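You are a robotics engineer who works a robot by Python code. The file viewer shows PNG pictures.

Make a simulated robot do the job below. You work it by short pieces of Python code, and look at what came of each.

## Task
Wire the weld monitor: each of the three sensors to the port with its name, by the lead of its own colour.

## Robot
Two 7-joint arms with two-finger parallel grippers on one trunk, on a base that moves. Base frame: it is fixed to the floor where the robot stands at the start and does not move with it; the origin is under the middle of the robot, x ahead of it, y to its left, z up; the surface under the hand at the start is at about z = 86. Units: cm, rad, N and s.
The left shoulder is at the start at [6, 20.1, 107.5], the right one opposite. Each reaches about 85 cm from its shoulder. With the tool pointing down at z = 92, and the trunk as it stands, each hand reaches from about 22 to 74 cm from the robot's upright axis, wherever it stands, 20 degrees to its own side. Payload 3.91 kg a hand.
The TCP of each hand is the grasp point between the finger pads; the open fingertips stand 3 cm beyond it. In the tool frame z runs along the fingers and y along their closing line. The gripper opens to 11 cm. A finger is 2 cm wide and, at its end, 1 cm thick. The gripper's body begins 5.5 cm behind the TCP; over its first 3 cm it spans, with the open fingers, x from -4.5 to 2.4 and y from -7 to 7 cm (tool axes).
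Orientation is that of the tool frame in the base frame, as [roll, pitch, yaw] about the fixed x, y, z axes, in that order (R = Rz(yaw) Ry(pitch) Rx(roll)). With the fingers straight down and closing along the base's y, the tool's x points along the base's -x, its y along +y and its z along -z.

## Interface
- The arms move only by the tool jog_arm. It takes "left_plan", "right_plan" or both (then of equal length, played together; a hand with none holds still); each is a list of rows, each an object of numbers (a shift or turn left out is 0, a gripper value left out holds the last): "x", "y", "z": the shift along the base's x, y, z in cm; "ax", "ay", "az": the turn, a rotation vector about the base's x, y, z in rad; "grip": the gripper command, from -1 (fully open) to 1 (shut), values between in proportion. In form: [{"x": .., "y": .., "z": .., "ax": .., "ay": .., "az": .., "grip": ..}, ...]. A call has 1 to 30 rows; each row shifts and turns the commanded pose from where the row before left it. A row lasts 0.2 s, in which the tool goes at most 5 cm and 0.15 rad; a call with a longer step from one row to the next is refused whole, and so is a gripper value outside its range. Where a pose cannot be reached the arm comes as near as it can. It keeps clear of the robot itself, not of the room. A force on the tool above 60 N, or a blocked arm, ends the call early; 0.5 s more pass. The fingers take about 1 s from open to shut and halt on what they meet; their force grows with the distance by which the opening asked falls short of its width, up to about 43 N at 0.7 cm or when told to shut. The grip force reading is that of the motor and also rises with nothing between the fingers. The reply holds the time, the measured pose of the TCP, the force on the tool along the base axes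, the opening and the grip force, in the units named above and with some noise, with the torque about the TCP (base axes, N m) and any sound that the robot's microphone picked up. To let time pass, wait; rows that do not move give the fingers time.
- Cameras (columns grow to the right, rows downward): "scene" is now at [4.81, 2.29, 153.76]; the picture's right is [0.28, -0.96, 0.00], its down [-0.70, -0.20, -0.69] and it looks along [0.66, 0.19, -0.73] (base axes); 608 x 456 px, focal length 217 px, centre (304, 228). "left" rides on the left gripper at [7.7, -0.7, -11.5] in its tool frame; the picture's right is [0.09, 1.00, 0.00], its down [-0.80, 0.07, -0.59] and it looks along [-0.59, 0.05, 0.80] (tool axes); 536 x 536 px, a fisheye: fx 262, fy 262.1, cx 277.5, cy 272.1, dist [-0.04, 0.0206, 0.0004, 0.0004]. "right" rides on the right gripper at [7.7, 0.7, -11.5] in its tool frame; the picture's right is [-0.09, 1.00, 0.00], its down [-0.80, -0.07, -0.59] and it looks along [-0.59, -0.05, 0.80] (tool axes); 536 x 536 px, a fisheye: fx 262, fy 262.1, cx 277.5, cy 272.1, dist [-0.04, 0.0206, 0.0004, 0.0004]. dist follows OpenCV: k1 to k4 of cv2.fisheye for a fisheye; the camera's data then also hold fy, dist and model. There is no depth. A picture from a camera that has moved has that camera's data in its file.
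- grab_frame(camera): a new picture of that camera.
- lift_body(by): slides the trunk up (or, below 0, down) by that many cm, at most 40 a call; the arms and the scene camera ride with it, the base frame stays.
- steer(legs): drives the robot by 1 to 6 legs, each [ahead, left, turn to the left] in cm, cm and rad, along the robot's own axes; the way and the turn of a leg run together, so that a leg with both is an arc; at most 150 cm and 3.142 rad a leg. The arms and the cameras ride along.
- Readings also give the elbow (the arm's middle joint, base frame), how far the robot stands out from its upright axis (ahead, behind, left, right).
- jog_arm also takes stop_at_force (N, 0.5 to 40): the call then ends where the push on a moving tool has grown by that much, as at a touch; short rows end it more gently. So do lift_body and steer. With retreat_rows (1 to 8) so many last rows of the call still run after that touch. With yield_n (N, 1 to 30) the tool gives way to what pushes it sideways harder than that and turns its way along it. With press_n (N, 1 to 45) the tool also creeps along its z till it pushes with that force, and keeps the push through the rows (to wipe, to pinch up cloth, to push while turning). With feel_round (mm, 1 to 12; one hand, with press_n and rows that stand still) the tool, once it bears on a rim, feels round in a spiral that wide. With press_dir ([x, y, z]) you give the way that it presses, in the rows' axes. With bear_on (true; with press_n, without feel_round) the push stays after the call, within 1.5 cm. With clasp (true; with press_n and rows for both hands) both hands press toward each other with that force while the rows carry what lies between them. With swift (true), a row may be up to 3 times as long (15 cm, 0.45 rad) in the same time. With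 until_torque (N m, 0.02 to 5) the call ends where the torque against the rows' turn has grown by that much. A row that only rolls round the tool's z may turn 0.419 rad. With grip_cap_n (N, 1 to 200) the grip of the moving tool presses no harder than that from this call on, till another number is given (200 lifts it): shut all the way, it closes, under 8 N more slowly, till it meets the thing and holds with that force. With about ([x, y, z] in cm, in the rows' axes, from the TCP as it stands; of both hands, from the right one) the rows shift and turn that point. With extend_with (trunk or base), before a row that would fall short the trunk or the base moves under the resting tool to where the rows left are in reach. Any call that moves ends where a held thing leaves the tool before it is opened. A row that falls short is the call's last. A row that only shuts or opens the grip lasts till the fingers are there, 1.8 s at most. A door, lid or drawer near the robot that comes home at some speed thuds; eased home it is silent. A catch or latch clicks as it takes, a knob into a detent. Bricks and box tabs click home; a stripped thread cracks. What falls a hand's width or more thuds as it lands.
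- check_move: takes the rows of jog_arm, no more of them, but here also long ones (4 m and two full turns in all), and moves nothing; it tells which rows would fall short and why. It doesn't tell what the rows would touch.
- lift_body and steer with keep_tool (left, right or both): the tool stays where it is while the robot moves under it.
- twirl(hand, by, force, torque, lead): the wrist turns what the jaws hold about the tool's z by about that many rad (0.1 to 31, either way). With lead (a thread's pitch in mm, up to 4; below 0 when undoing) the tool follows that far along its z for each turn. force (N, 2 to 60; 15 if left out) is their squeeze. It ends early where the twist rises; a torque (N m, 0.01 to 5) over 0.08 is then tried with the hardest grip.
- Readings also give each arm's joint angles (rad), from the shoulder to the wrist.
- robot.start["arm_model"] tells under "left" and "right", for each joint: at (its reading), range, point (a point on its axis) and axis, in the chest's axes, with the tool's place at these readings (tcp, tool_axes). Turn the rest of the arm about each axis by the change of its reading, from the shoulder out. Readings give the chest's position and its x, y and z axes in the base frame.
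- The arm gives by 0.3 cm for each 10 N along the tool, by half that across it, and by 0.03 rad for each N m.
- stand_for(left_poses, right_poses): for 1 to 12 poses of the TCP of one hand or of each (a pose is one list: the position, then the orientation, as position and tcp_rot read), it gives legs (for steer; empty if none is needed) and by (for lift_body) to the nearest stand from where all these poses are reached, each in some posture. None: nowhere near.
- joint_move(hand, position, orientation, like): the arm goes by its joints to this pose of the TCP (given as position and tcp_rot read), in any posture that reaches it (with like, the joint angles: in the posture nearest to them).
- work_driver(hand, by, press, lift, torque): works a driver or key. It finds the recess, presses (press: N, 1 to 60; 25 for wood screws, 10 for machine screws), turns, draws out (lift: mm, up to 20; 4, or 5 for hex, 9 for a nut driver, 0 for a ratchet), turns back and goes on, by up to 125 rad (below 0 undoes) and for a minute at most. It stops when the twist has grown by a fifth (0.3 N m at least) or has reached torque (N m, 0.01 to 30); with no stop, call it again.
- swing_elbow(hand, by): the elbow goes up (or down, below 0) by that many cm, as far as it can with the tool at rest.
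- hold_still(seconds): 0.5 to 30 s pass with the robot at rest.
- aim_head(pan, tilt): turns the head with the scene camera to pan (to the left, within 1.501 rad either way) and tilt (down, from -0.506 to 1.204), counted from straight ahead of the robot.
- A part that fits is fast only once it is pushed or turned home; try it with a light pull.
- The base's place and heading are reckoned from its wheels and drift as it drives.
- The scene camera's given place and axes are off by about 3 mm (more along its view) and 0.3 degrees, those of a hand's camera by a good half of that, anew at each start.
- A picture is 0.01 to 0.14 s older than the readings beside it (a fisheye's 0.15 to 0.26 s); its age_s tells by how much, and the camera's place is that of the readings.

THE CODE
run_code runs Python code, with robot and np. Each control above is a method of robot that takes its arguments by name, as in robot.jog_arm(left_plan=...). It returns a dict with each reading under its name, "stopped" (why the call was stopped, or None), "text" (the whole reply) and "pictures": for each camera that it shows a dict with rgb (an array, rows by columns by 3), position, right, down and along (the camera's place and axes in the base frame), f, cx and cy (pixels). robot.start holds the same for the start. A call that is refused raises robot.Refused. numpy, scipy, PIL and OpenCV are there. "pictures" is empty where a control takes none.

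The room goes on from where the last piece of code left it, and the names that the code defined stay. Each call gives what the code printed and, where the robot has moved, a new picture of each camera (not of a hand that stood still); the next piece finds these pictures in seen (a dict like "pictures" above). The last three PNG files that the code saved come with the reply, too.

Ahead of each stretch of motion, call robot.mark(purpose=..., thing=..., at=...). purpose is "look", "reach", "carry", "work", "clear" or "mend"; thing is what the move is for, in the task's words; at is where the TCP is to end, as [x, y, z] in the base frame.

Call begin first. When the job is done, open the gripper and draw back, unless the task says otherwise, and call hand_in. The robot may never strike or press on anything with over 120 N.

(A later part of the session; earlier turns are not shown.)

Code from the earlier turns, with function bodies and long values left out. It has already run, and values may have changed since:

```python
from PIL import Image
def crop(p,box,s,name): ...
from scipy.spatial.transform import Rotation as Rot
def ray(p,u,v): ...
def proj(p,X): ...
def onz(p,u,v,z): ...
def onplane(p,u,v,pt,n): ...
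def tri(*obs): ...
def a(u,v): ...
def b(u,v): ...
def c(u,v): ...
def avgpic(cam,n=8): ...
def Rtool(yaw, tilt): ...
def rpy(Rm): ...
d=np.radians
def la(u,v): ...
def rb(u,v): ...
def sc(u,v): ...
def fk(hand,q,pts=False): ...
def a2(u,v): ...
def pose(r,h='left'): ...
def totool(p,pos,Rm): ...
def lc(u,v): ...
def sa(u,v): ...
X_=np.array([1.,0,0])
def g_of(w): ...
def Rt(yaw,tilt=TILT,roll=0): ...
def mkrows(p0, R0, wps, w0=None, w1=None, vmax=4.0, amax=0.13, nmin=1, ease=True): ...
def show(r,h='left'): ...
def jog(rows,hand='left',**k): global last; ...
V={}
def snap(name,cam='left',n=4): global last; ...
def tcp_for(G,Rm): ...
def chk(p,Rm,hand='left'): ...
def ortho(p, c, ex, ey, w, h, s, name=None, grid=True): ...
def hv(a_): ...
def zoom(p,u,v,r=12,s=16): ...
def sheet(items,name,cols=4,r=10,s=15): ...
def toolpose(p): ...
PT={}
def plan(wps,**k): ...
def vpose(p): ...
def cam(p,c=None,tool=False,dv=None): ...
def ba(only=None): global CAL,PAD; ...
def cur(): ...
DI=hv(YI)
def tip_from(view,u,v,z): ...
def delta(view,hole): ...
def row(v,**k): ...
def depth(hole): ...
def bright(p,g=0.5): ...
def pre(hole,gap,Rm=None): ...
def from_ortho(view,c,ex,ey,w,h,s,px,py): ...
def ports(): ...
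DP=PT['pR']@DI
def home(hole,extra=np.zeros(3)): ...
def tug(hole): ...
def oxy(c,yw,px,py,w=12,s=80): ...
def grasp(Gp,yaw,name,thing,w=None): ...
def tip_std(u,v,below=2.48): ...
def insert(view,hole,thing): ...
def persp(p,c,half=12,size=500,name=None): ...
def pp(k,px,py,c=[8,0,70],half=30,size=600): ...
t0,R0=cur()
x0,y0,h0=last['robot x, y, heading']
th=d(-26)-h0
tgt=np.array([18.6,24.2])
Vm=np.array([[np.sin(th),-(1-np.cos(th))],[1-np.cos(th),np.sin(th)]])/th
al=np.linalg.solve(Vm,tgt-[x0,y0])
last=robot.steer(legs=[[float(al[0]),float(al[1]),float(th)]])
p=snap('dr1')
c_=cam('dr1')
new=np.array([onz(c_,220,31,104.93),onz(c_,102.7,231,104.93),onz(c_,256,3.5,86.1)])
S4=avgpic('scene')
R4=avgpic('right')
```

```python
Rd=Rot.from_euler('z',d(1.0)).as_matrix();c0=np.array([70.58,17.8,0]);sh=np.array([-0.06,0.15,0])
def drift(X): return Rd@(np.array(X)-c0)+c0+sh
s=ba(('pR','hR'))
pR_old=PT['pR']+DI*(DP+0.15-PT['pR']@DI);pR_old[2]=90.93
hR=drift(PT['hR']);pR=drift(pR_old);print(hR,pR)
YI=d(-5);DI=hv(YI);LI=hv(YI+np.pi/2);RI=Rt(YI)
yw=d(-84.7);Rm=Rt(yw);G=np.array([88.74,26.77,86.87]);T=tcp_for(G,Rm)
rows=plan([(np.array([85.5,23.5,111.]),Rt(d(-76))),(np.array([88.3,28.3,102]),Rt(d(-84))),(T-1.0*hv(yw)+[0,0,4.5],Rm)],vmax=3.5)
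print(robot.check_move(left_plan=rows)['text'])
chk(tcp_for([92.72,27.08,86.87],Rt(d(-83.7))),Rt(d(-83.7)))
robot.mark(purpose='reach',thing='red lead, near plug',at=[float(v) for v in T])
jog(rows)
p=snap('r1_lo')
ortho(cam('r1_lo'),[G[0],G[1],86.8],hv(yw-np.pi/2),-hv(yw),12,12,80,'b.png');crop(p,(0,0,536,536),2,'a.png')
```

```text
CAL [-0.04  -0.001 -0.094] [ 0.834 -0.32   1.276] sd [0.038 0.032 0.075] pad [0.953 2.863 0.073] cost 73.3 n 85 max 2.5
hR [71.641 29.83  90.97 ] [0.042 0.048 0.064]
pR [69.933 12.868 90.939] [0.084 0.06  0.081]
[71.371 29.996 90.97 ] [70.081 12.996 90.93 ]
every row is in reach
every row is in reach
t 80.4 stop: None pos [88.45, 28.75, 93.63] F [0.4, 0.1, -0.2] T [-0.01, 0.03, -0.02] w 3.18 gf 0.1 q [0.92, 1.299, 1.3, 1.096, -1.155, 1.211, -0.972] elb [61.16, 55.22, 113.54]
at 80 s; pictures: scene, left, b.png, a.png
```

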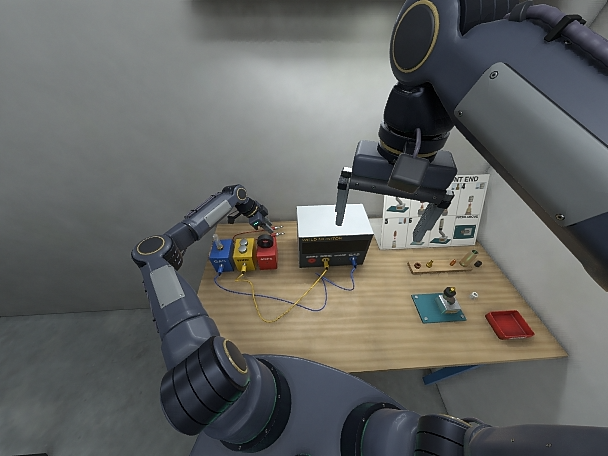

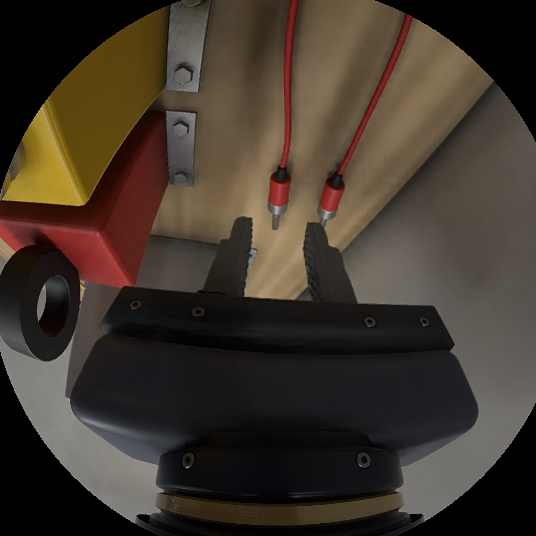

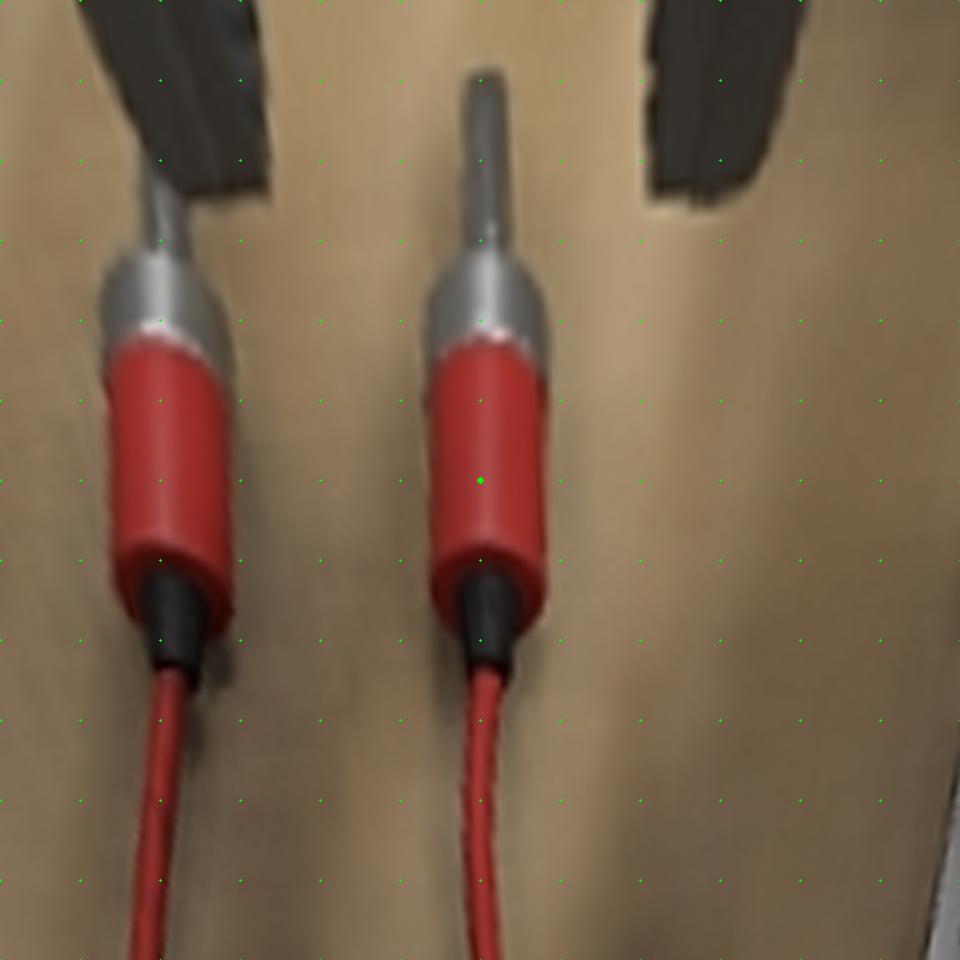

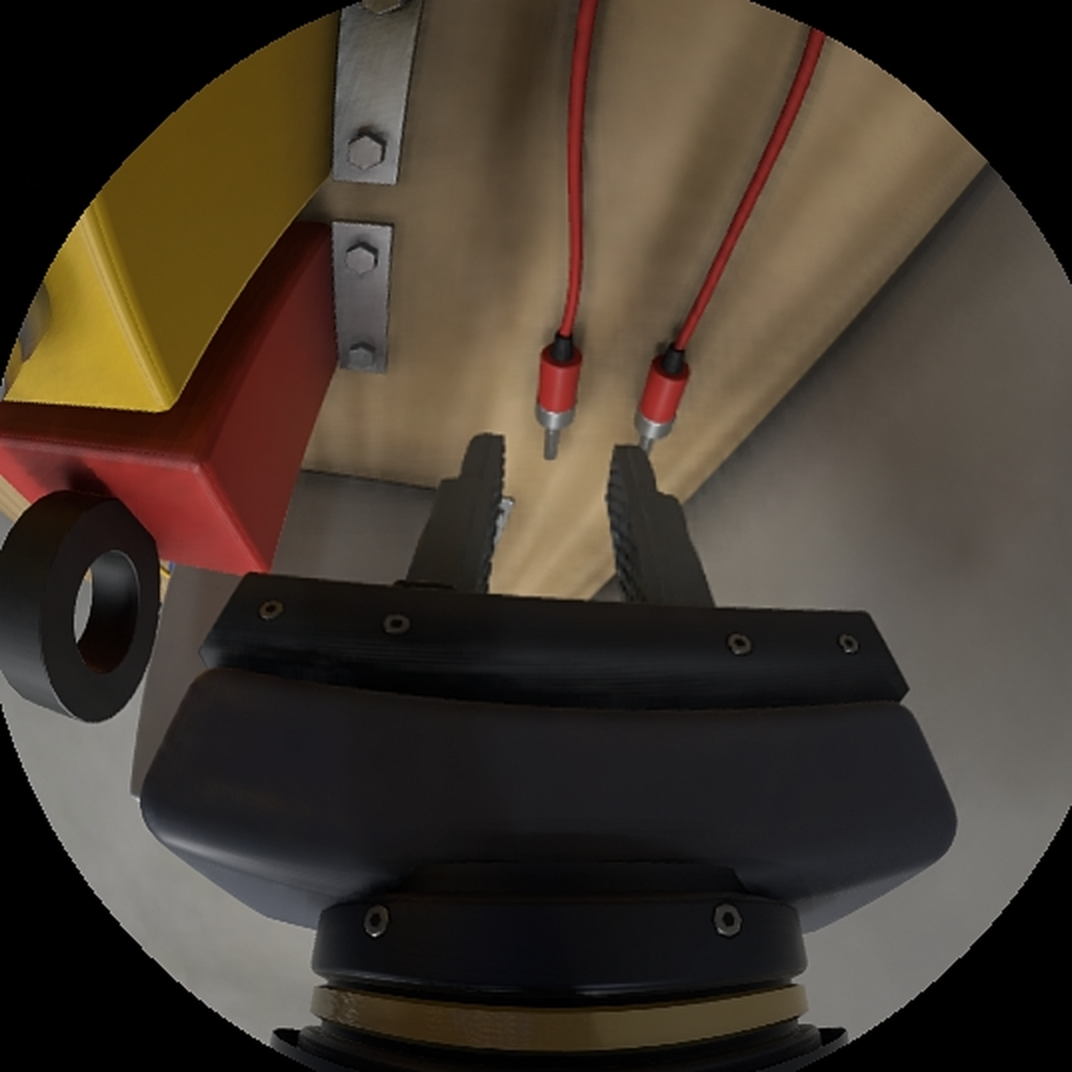

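```python
last=robot.swing_elbow(hand='left',by=11);show(last)
def arm_pts(r):
    ch=np.array(r['chest position']);Ax=np.array(r['chest axes']).T
    _,_,P=fk('left',r['left_joint angles'],True);return (Ax@P.T).T+ch
def clear(r):
    P=arm_pts(r);a_,b_=P[3],P[5]
    for n,X in dict(tube=[77.3,46.4,103],ring=[76,29.5,101.3],mon=[70.5,18,105]).items():
        X=np.array(X);t=np.clip((X-a_)@(b_-a_)/((b_-a_)@(b_-a_)),0,1);print(n,'%.1f'%np.linalg.norm(X-a_-t*(b_-a_)),end='; ')
    print(a_,b_)
clear(last)
p=snap('r1_lo2');print(cur()[0])
ortho(cam('r1_lo2'),[G[0],G[1],86.8],hv(yw-np.pi/2),-hv(yw),12,12,80,'b.png')
```

```text
t 82.0 stop: None pos [88.44, 28.77, 93.68] F [0.5, 0.4, -1.0] T [-0.04, 0.0, 0.02] w 3.18 gf 0.0 q [0.707, 1.021, 0.607, 1.094, -0.422, 0.948, -1.269] elb [61.72, 50.96, 124.31]
tube 13.5; ring 17.9; mon 27.3; [ 61.876  51.219 124.362] [ 87.445  38.423 111.885]
[88.492 28.83  93.673]
at 82 s; pictures: scene, b.png
```

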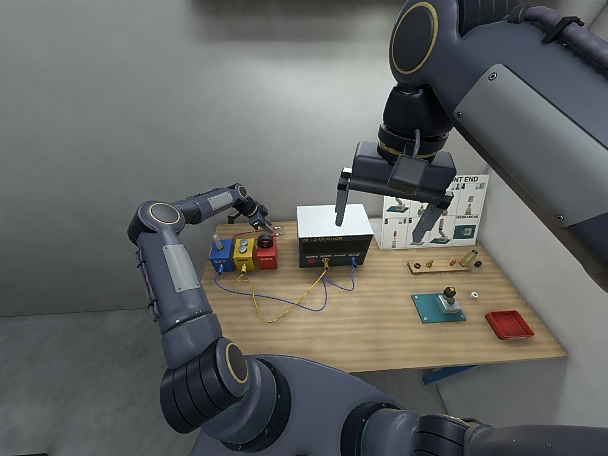

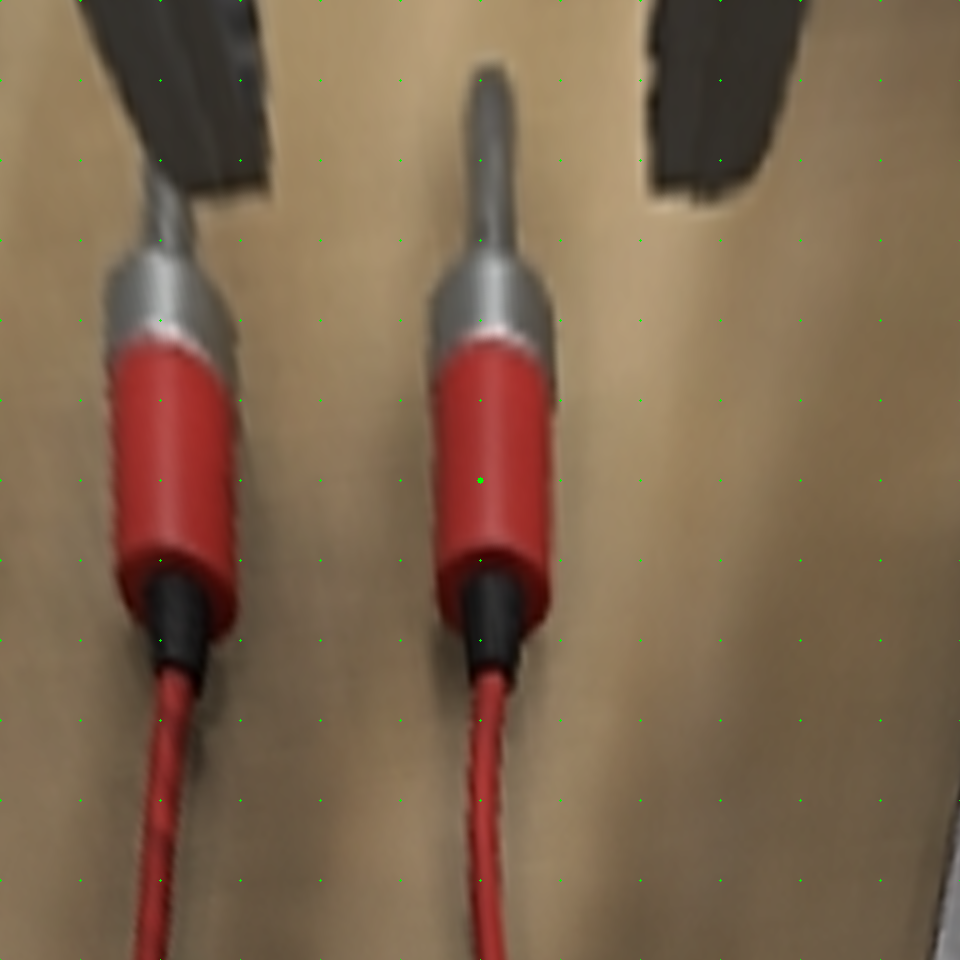

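```python
Gr1=oxy(G,yw,490,481);Gr2=oxy(G,yw,172,483);print(Gr1,Gr2)
r=grasp(Gr1,d(-84.5),'r1','red lead, near plug');clear(last)
assert r['stopped'] is None
jog([{'grip':1.0}])
p=snap('r1_grip');print(cur()[0])
def cmpgrips(ks):
    ims=[]
    for k in ks:
        im=np.array(Image.fromarray(bright(V[k],0.8)['rgb']).crop((258,190,298,290)).resize((400,1000),Image.BICUBIC))
        for yy in range(0,1000,100): im[yy,::8]=(0,255,0)
        ims.append(im)
    Image.fromarray(np.hstack(ims)).save('a.png')
cmpgrips(('b2_grip','y2_grip','r1_grip'))
```

```text
[88.614 26.771 86.8  ] [92.57  27.163 86.8  ]
t 84.2 stop: None pos [88.37, 27.64, 89.42] F [-0.1, 0.2, 0.2] T [0.03, 0.0, -0.01] w 3.18 gf 0.1 q [0.695, 1.108, 0.583, 1.072, -0.443, 0.883, -1.283] elb [62.76, 50.46, 121.53]
[88.425 27.642 89.355] [88.514 27.81  89.26 ]
tube 10.6; ring 14.9; mon 25.5; [ 62.954  50.407 121.725] [ 87.437  37.276 107.531]
t 84.8 stop: None pos [88.39, 27.66, 89.39] F [0.6, 0.2, -0.4] T [-0.01, -0.01, 0.02] w 1.37 gf 42.9 q [0.695, 1.11, 0.583, 1.068, -0.442, 0.887, -1.283] elb [62.76, 50.46, 121.53]
[88.45  27.661 89.32 ]
at 85 s; pictures: scene, left, a.png
```

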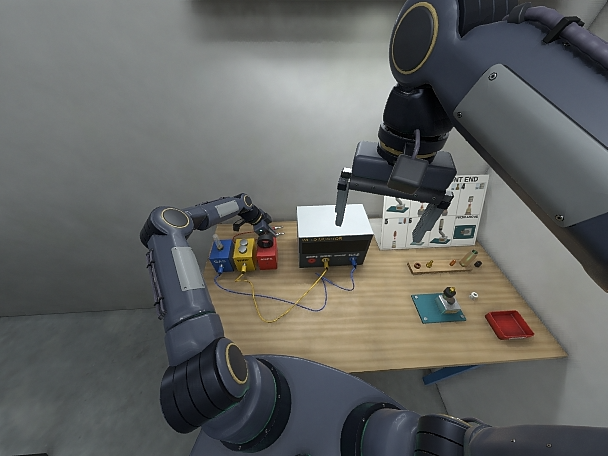

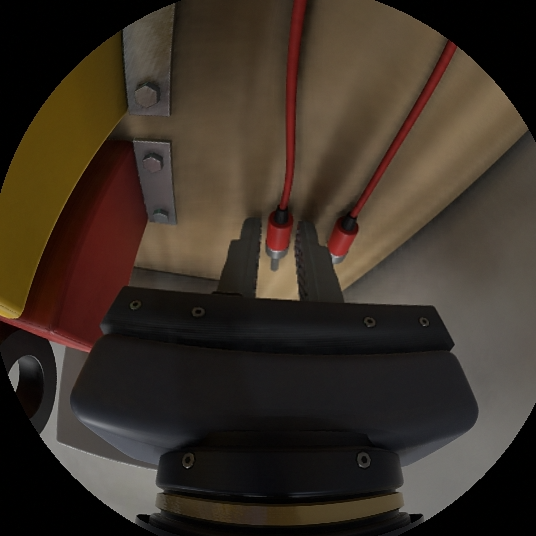

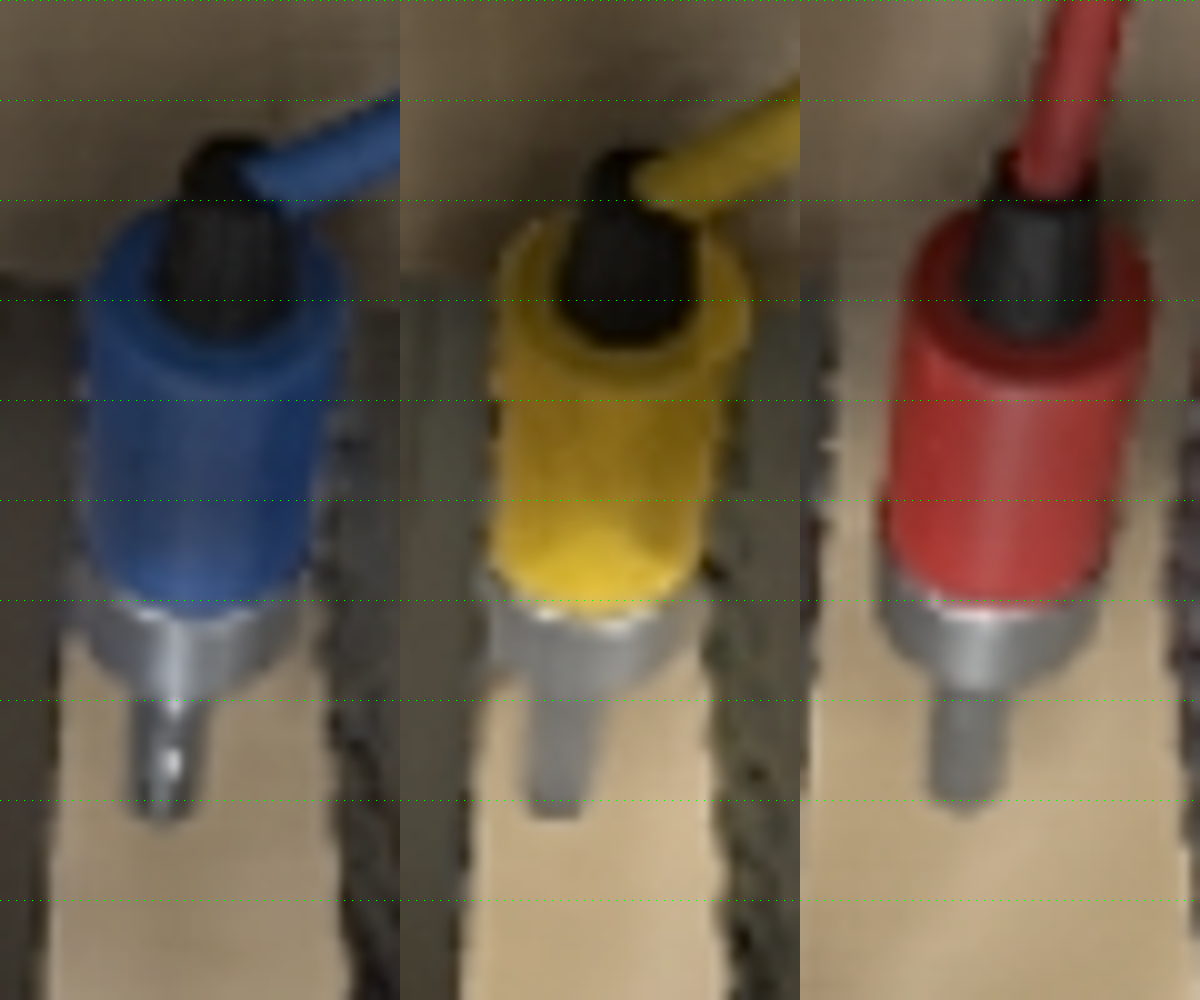

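```python
TIP=tip_std(273.6,267.8,2.5)
def W(G_,yaw): 
    Rm=Rt(d(yaw));return (tcp_for(G_,Rm),Rm)
rows=plan([W([88.2,26.3,92],-82),W([86,24.5,99.3],-56),W([78,22.9,100],-20),W([72.5,23.3,99.3],-8)],vmax=3.0,amax=0.11)
print(len(rows),robot.check_move(left_plan=rows)['text'])
robot.mark(purpose='carry',thing='red lead plug to the AMPS sensor',at=[float(v) for v in pre(hR,1.3)])
jog(rows);clear(last)
p=snap('r1_mid');crop(p,(0,0,536,536),2,'a.png')
S5=avgpic('scene');crop(S5,(190,190,380,320),6,'b.png')
```

```text
14 every row is in reach
t 88.0 stop: None pos [71.53, 23.51, 101.66] F [1.1, -0.5, 0.1] T [0.0, -0.02, -0.02] w 1.36 gf 42.5 q [-0.59, 0.536, -0.654, 2.056, -0.77, 0.243, 1.007] elb [45.09, 33.81, 144.76]
tube 31.4; ring 23.8; mon 18.6; [ 45.228  33.795 144.787] [ 61.826  24.901 119.915]
at 88 s; pictures: scene, left, a.png, b.png
```

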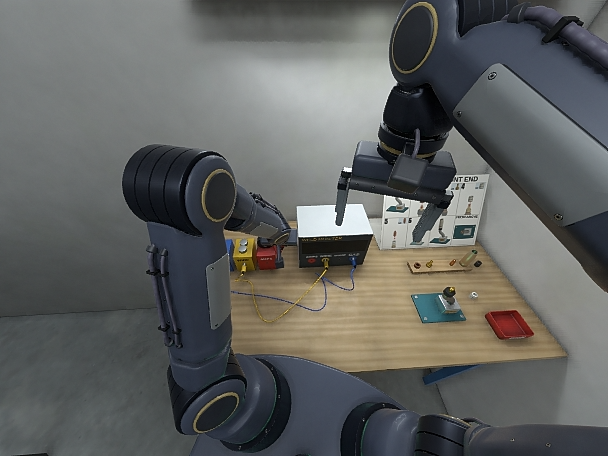

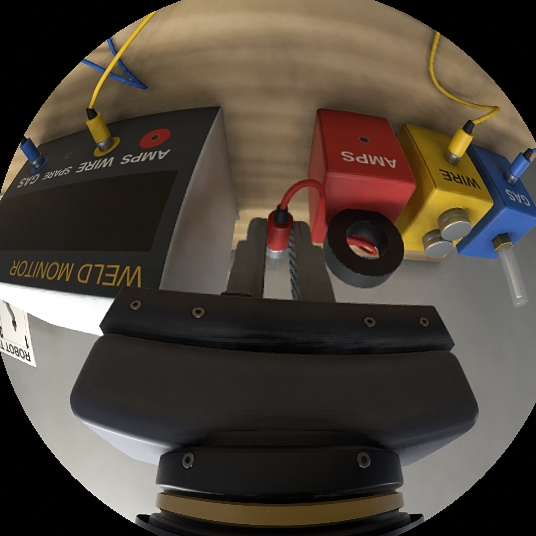

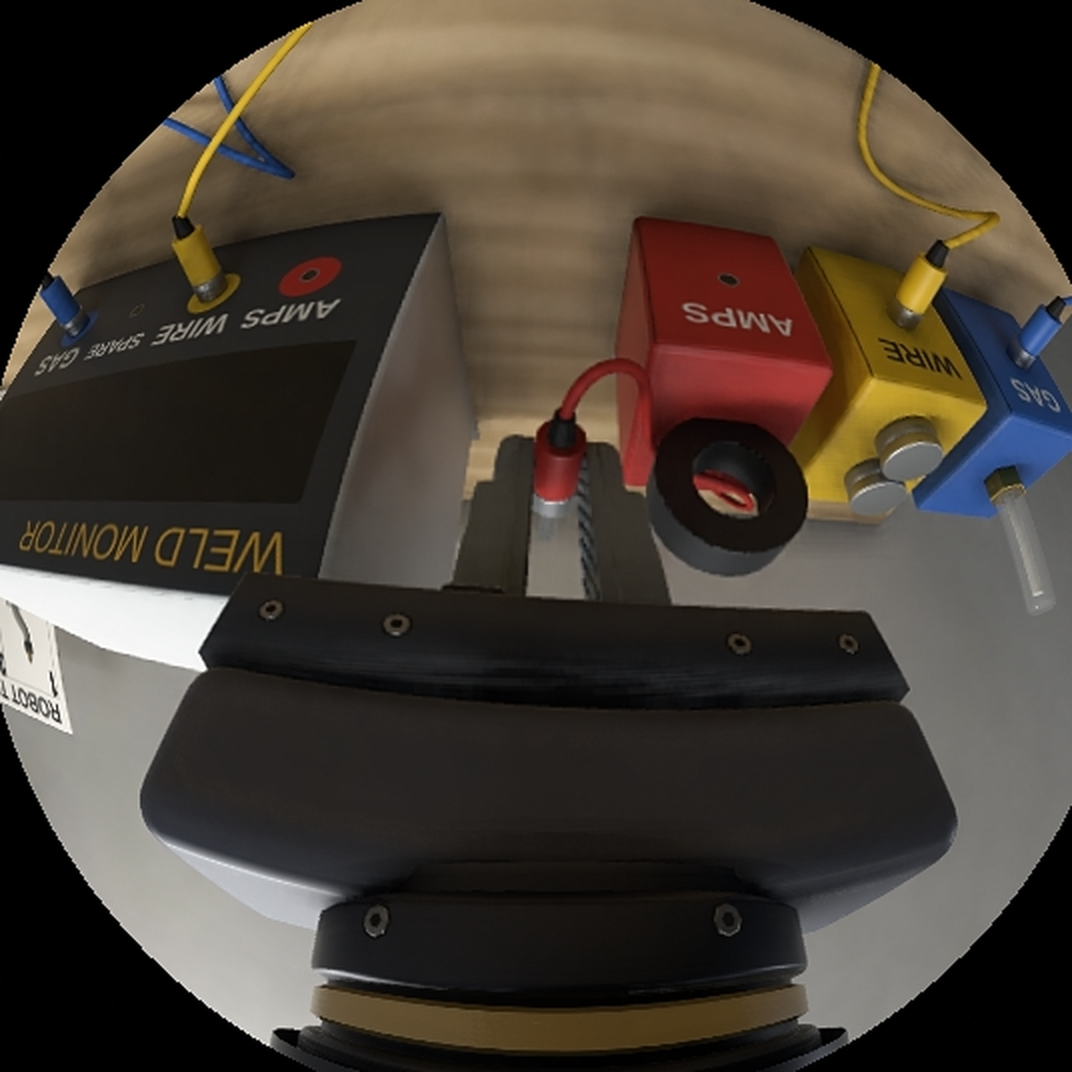

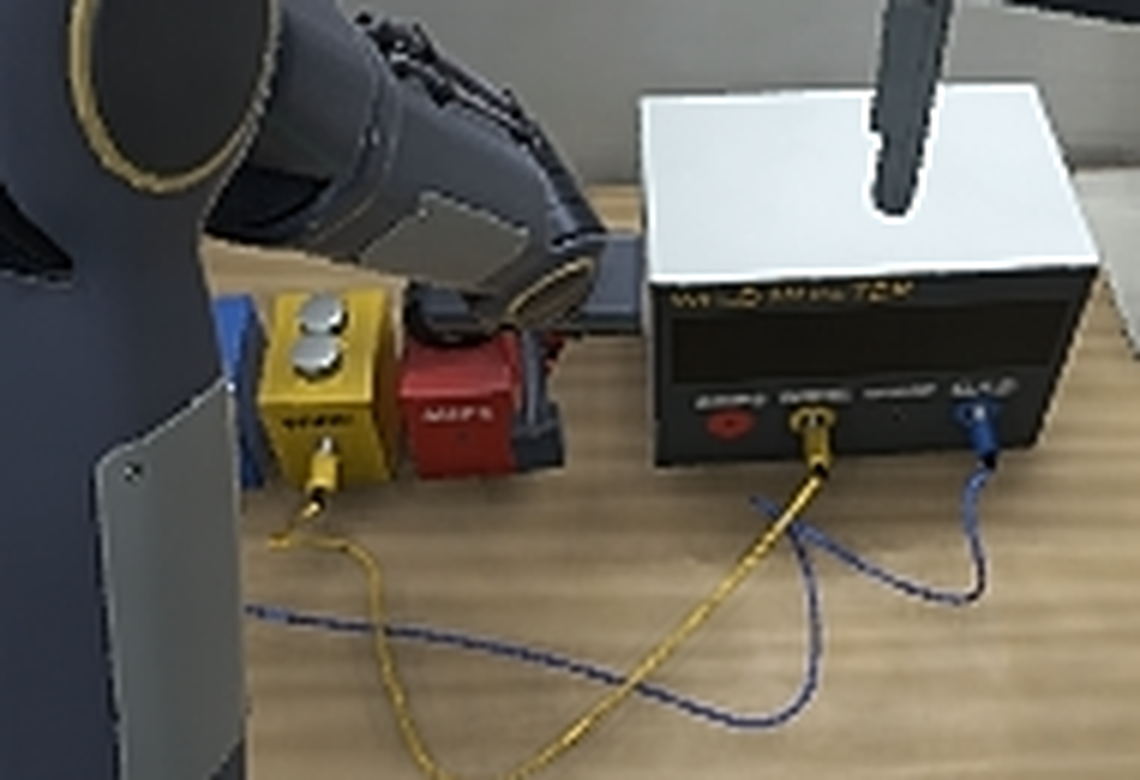

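```python
R5=avgpic('right');crop(R5,(350,150,480,270),8,'a.png')
crop(bright(V['r1_mid'],0.7),(250,140,420,310),6.5,'b.png')
c_=cam('r1_mid')
for z in(95.6,):
    print([onz(c_,u,v,z) for u,v in[(321,190),(322,210),(322,230),(325,173),(310,185),(322,243)]])
print(onplane(c_,364,139.5,hR,DI),hR,onplane(c_,154.7,137.5,pR,DI),pR)
```

```text
[array([72.668, 26.21 , 95.6  ]), array([74.897, 26.421, 95.6  ]), array([77.577, 26.606, 95.6  ]), array([71.021, 26.383, 95.6  ]), array([72.18 , 25.428, 95.6  ]), array([79.649, 26.759, 95.6  ])]
[71.369 29.974 90.827] [71.371 29.996 90.97 ] [70.045 12.576 90.478] [70.081 12.996 90.93 ]
at 88 s; pictures: a.png, b.png
```

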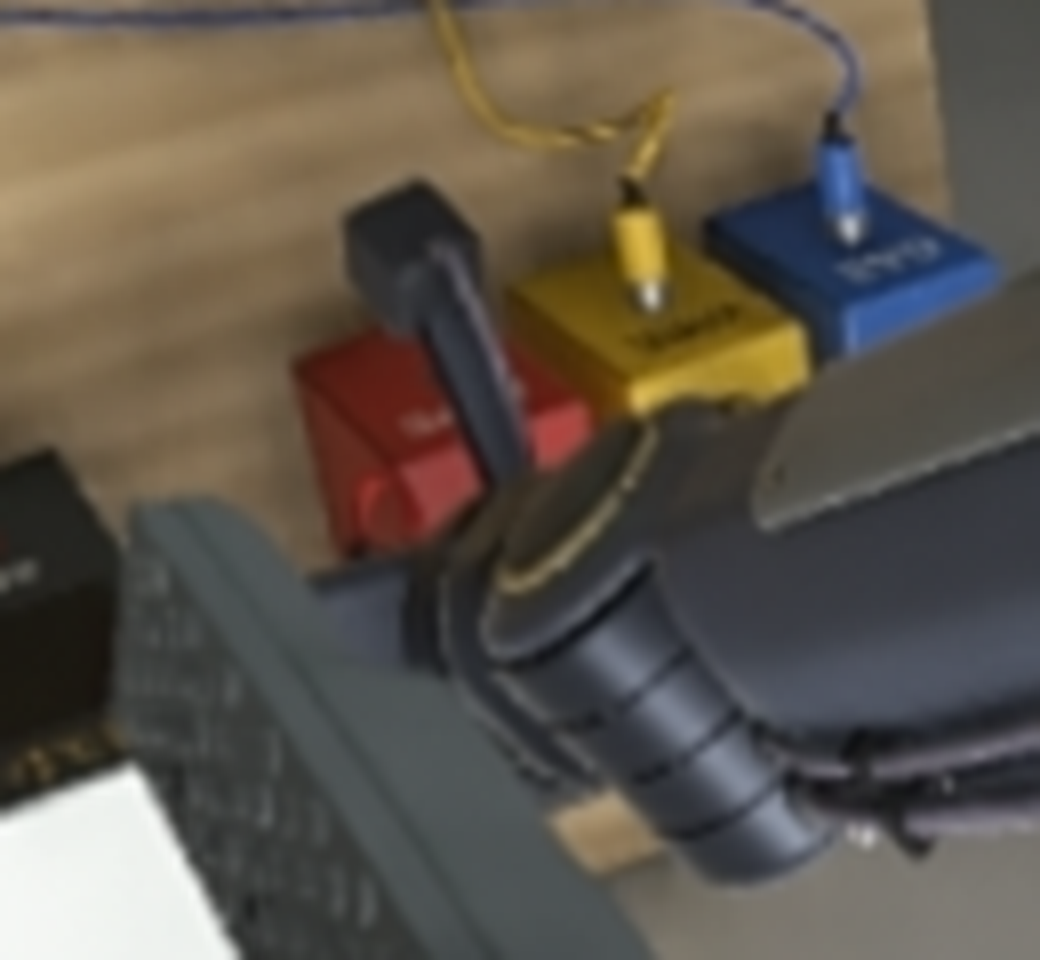

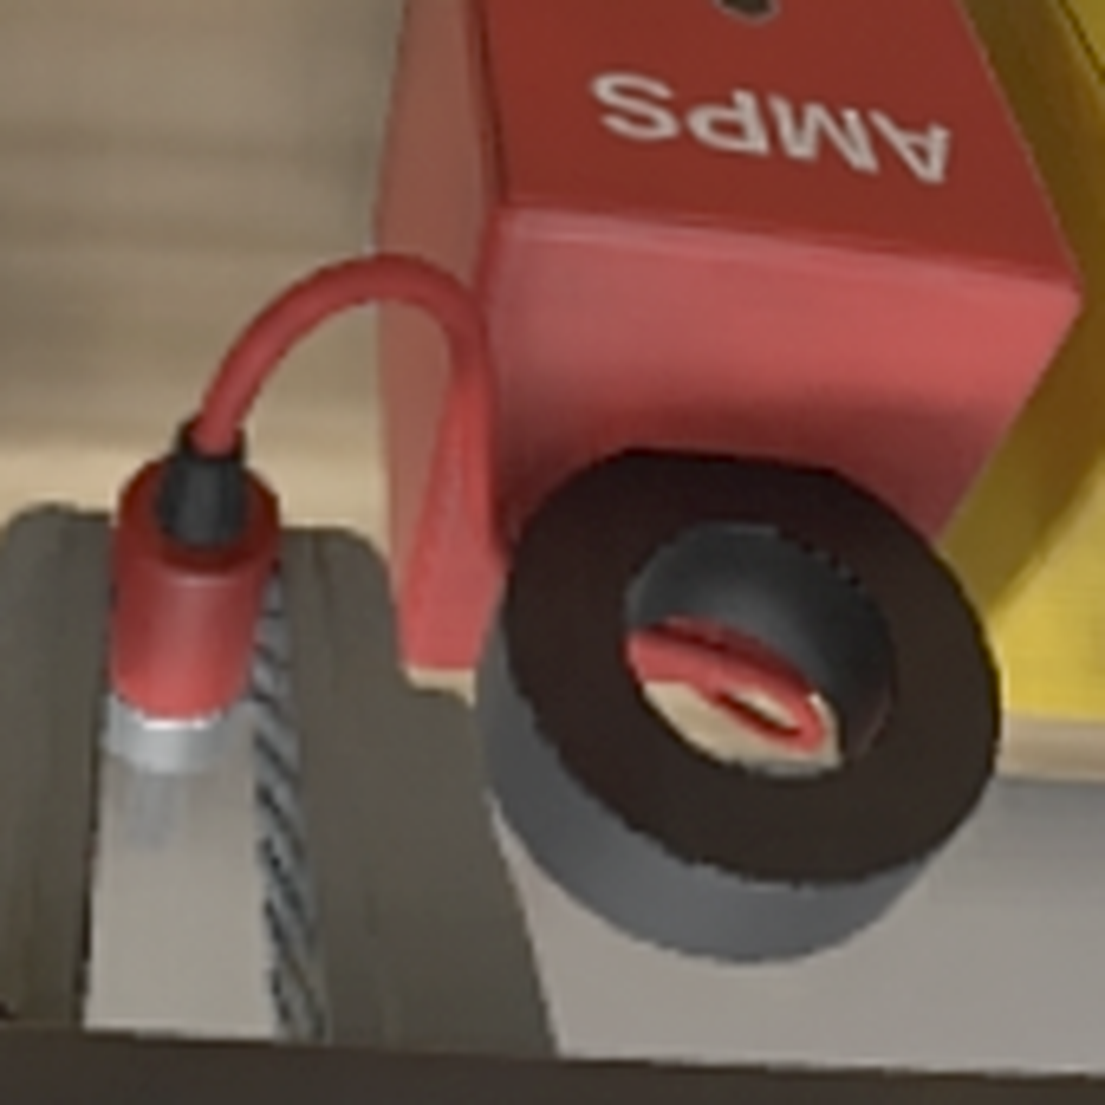

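```python
T=pre(hR-0.1*DI,1.4)
rows=plan([W([67.8,21.3,97.5],-7),W([64.9,22.3,92.6],-6),W([64.3,27.3,91.3],-5),(T,RI)],vmax=2.5)
print(len(rows),robot.check_move(left_plan=rows)['text'])
jog(rows);clear(last)
p=snap('r1_pre');crop(bright(p,0.7),(230,220,330,305),10,'a.png')
q_=proj(cam('r1_pre'),hR);q2=proj(cam('r1_pre'),pR);print(q_,q2)
sheet([(bright(V['r1_mid']),273.6,267.8),(bright(p),273.6,267.8),('r1_pre',*q_),('r1_pre',*q2),('r1_mid',364,139.5),('r1_mid',154.7,137.5)],'b.png')
R6=avgpic('right');crop(R6,(340,150,480,270),8,'c.png')
```

```text
9 every row is in reach
t 91.0 stop: None pos [63.75, 30.44, 93.61] F [-0.2, -0.3, -0.5] T [0.01, -0.04, 0.03] w 1.36 gf 43.3 q [-0.719, 0.86, -1.004, 2.4, -0.51, -0.36, 0.897] elb [45.93, 23.4, 140.56]
tube 29.1; ring 24.3; mon 22.1; [ 45.766  23.331 140.72 ] [ 54.07   31.253 111.71 ]
[273.311 274.453] [100.151 262.644]
at 92 s; pictures: scene, left, a.png, b.png, c.png
```

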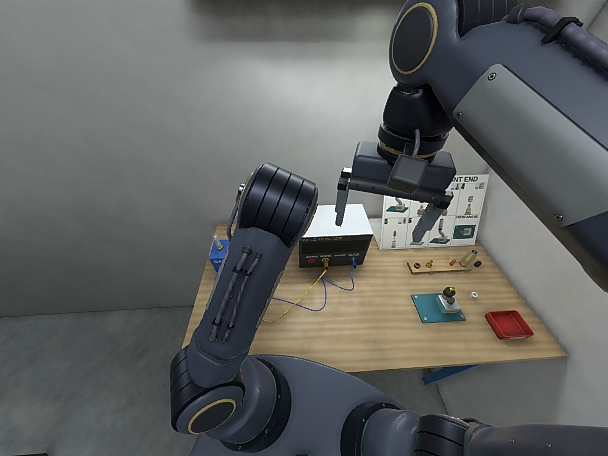

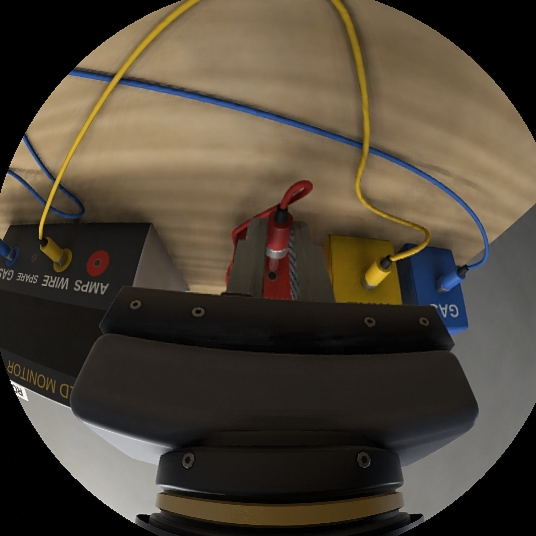

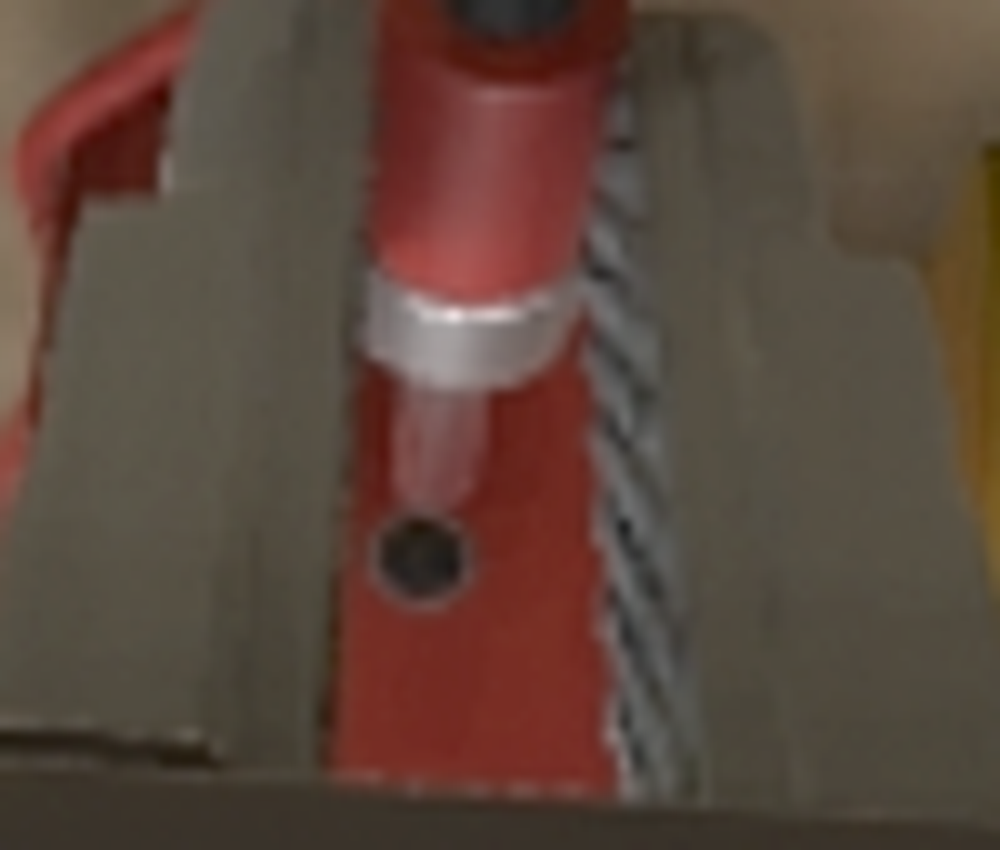

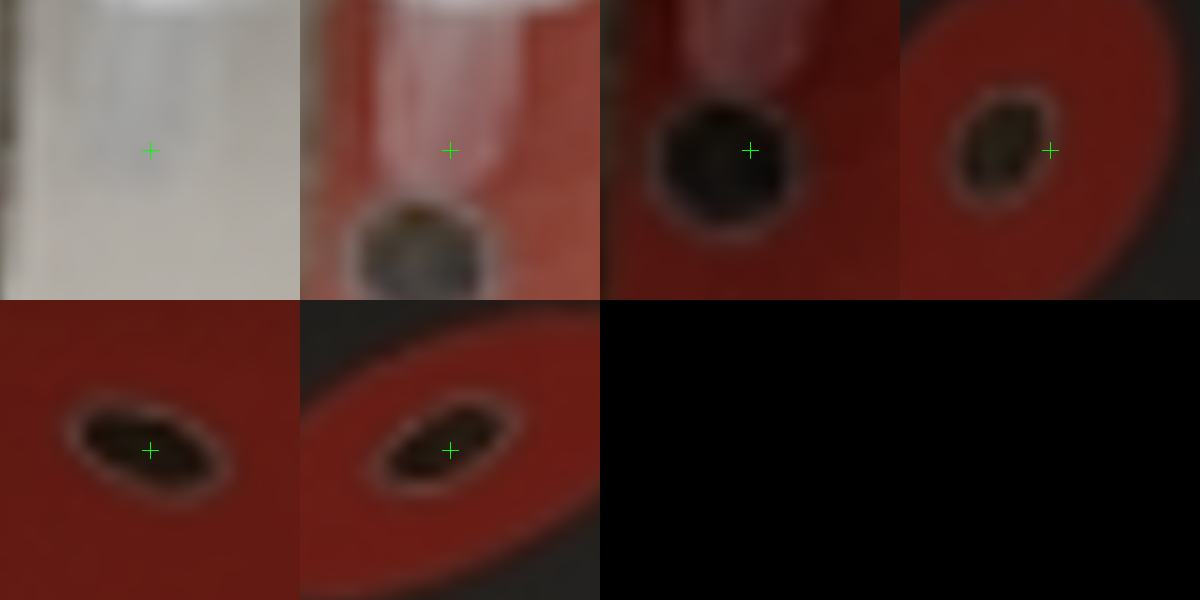

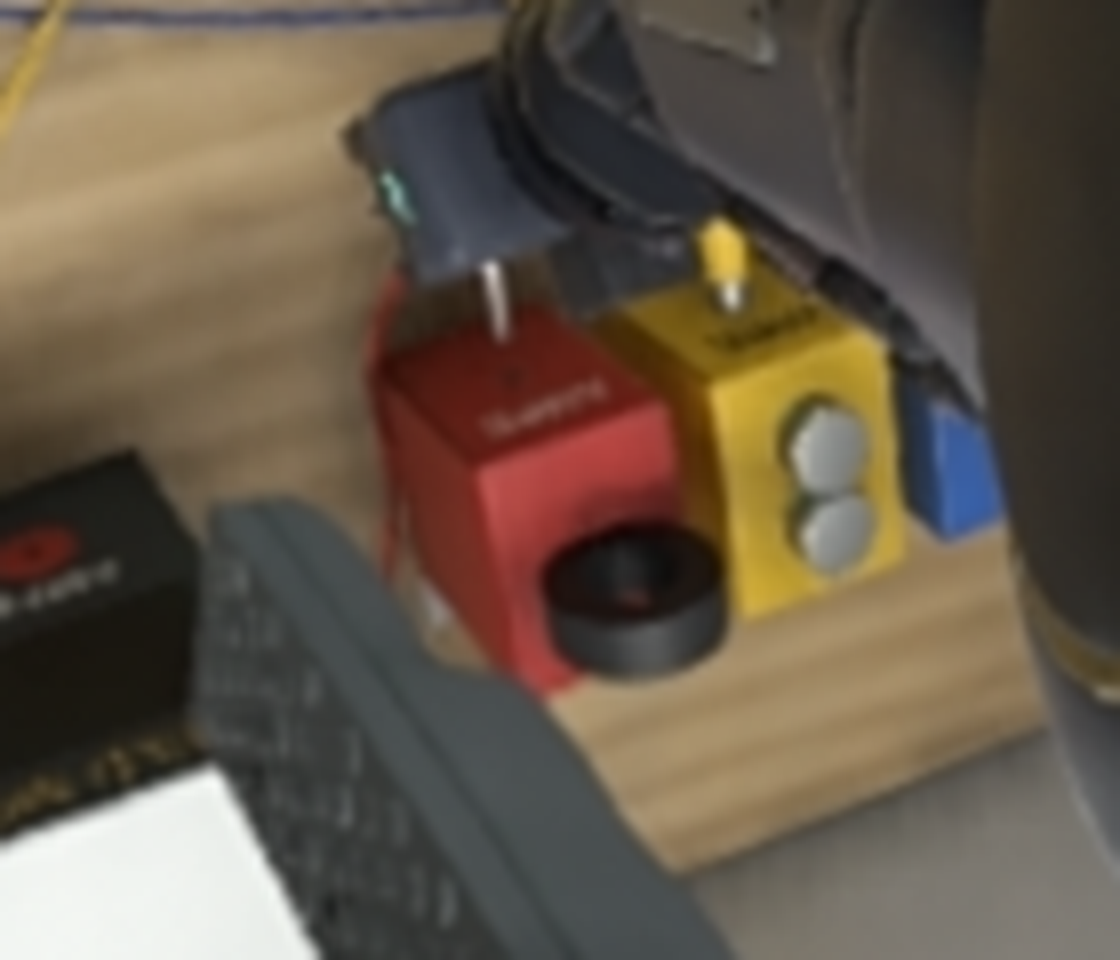

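```python
h2,e2=tri((cam('r1_mid'),363.8,139.4),(cam('r1_pre'),271.6,275.2));p2,e3=tri((cam('r1_mid'),154.4,137.2),(cam('r1_pre'),97,262.5))
print(h2,e2,p2,e3,'old vec',PT['hR']-pR_old,'new vec',h2-p2,np.degrees(np.arctan2(*(h2-p2)[[1,0]])-np.arctan2(*(PT['hR']-pR_old)[[1,0]])))
print('by height',onz(cam('r1_pre'),271.6,275.2,90.97),onz(cam('r1_mid'),363.8,139.4,90.97),onz(cam('r1_pre'),97,262.5,90.95),onz(cam('r1_mid'),154.4,137.2,90.95))
print(np.degrees(np.arctan2(*(onz(cam('r1_mid'),221,106.5,86.1)-onz(cam('r1_mid'),317,108,86.1))[[1,0]])),np.degrees(np.arctan2(*(onz(cam('r1_pre'),151,223,86.1)-onz(cam('r1_pre'),330,235.5,86.1))[[1,0]])))
TIP=tip_std(273.3,267.7,2.5);print(RI@TIP)
hole=onplane(cam('r1_pre'),271.6,275.2,(h2+hR)/2,DI);print(hole);delta('r1_pre',hole)
```

```text
[71.145 29.864 91.147] [0.005 0.005] [69.595 13.025 91.169] [0.003 0.003] old vec [ 1.586 16.975  0.04 ] new vec [ 1.55  16.839 -0.022] 0.07812844260143238
by height [71.529 29.849 90.97 ] [71.263 29.913 90.97 ] [70.025 12.594 90.95 ] [69.726 12.88  90.95 ]
-94.90875659442004 -96.06358843746519
[ 6.138 -0.528 -2.5  ]
[71.252 29.863 91.1  ]
ahead 1.36 left -0.05 up 0.02 rot err [-0.003 -0.003 -0.003]
at 92 s; pictures: none, as the robot has not moved
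```

```python
YI=d(-5.4);DI=hv(YI);LI=hv(YI+np.pi/2);RI=Rt(YI)
ok=insert('r1_pre',hole,'red lead plug into the AMPS sensor')
p=snap('r1_in');crop(bright(p,0.7),(180,140,380,310),5,'a.png')
```

```text
ahead 1.36 left -0.04 up 0.02 rot err [-0.003 -0.003 -0.01 ]
t 94.0 stop: None pos [65.7, 30.35, 93.55] F [-0.7, 1.4, -1.6] T [0.02, 0.13, 0.1] w 1.36 gf 43.4 q [-0.67, 0.838, -0.97, 2.332, -0.539, -0.298, 0.901] elb [46.6, 24.39, 140.63]
depth 0.58 left 0.03 up -0.12
depth 0.58 left 0.03 up -0.12
t 96.3 stop: None pos [68.08, 30.0, 93.64] F [-20.8, 2.5, 2.2] T [0.04, 0.22, 0.01] w 1.36 gf 42.4 q [-0.581, 0.805, -0.904, 2.238, -0.592, -0.213, 0.902] elb [48.34, 26.36, 140.97]
   heard snap
depth 3.05 left -0.05 up -0.12
t 97.8 stop: None pos [68.05, 30.02, 93.6] F [0.2, 0.5, -1.4] T [0.04, 0.18, 0.02] w 1.36 gf 43.3 q [-0.597, 0.813, -0.922, 2.255, -0.574, -0.241, 0.895] elb [48.01, 25.72, 140.75]
depth 2.91 left -0.01 up -0.11
at 98 s; pictures: scene, left, a.png
```

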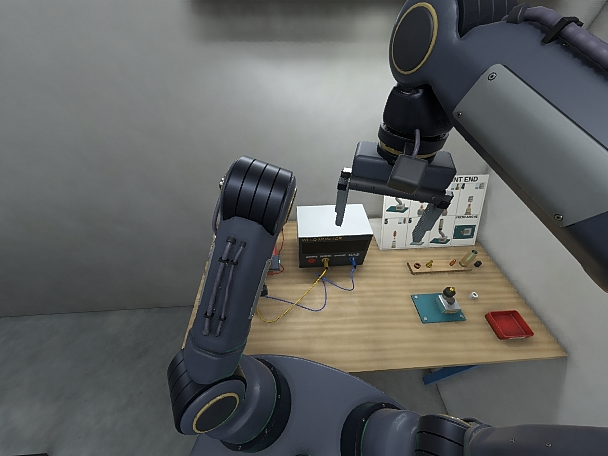

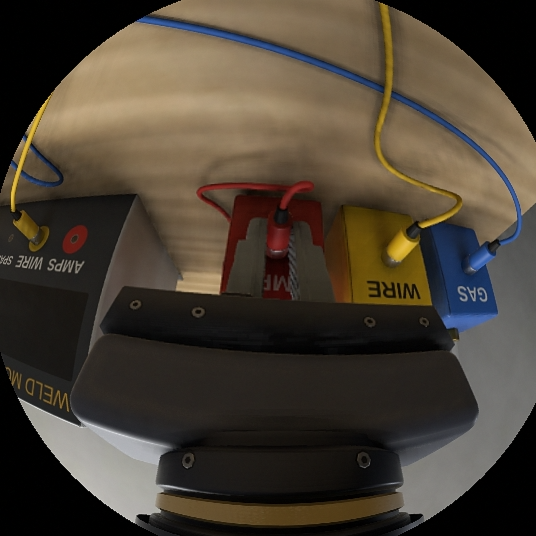

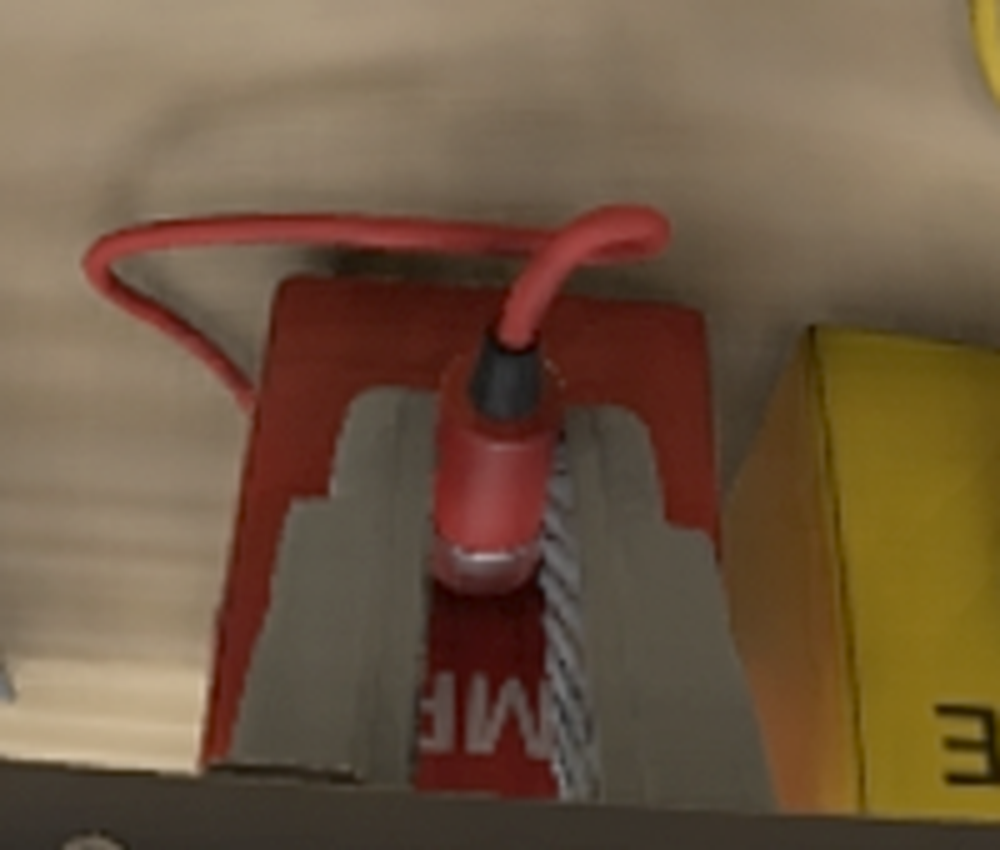

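```python
jog([row(-DI*0.11)]*2+[{},{},{}],stop_at_force=8);depth(hole)
S6=avgpic('scene');crop(S6,(240,205,330,285),12,'a.png')
R7=avgpic('right');crop(R7,(340,150,480,290),7,'b.png')
```

```text
t 99.0 stop: None pos [68.08, 30.08, 93.67] F [4.4, -0.2, -2.4] T [-0.04, 0.01, -0.01] w 1.36 gf 43.3 q [-0.604, 0.82, -0.93, 2.26, -0.567, -0.255, 0.894] elb [47.82, 26.15, 140.6]
depth 2.97 left 0.10 up -0.11
at 99 s; pictures: scene, a.png, b.png
```

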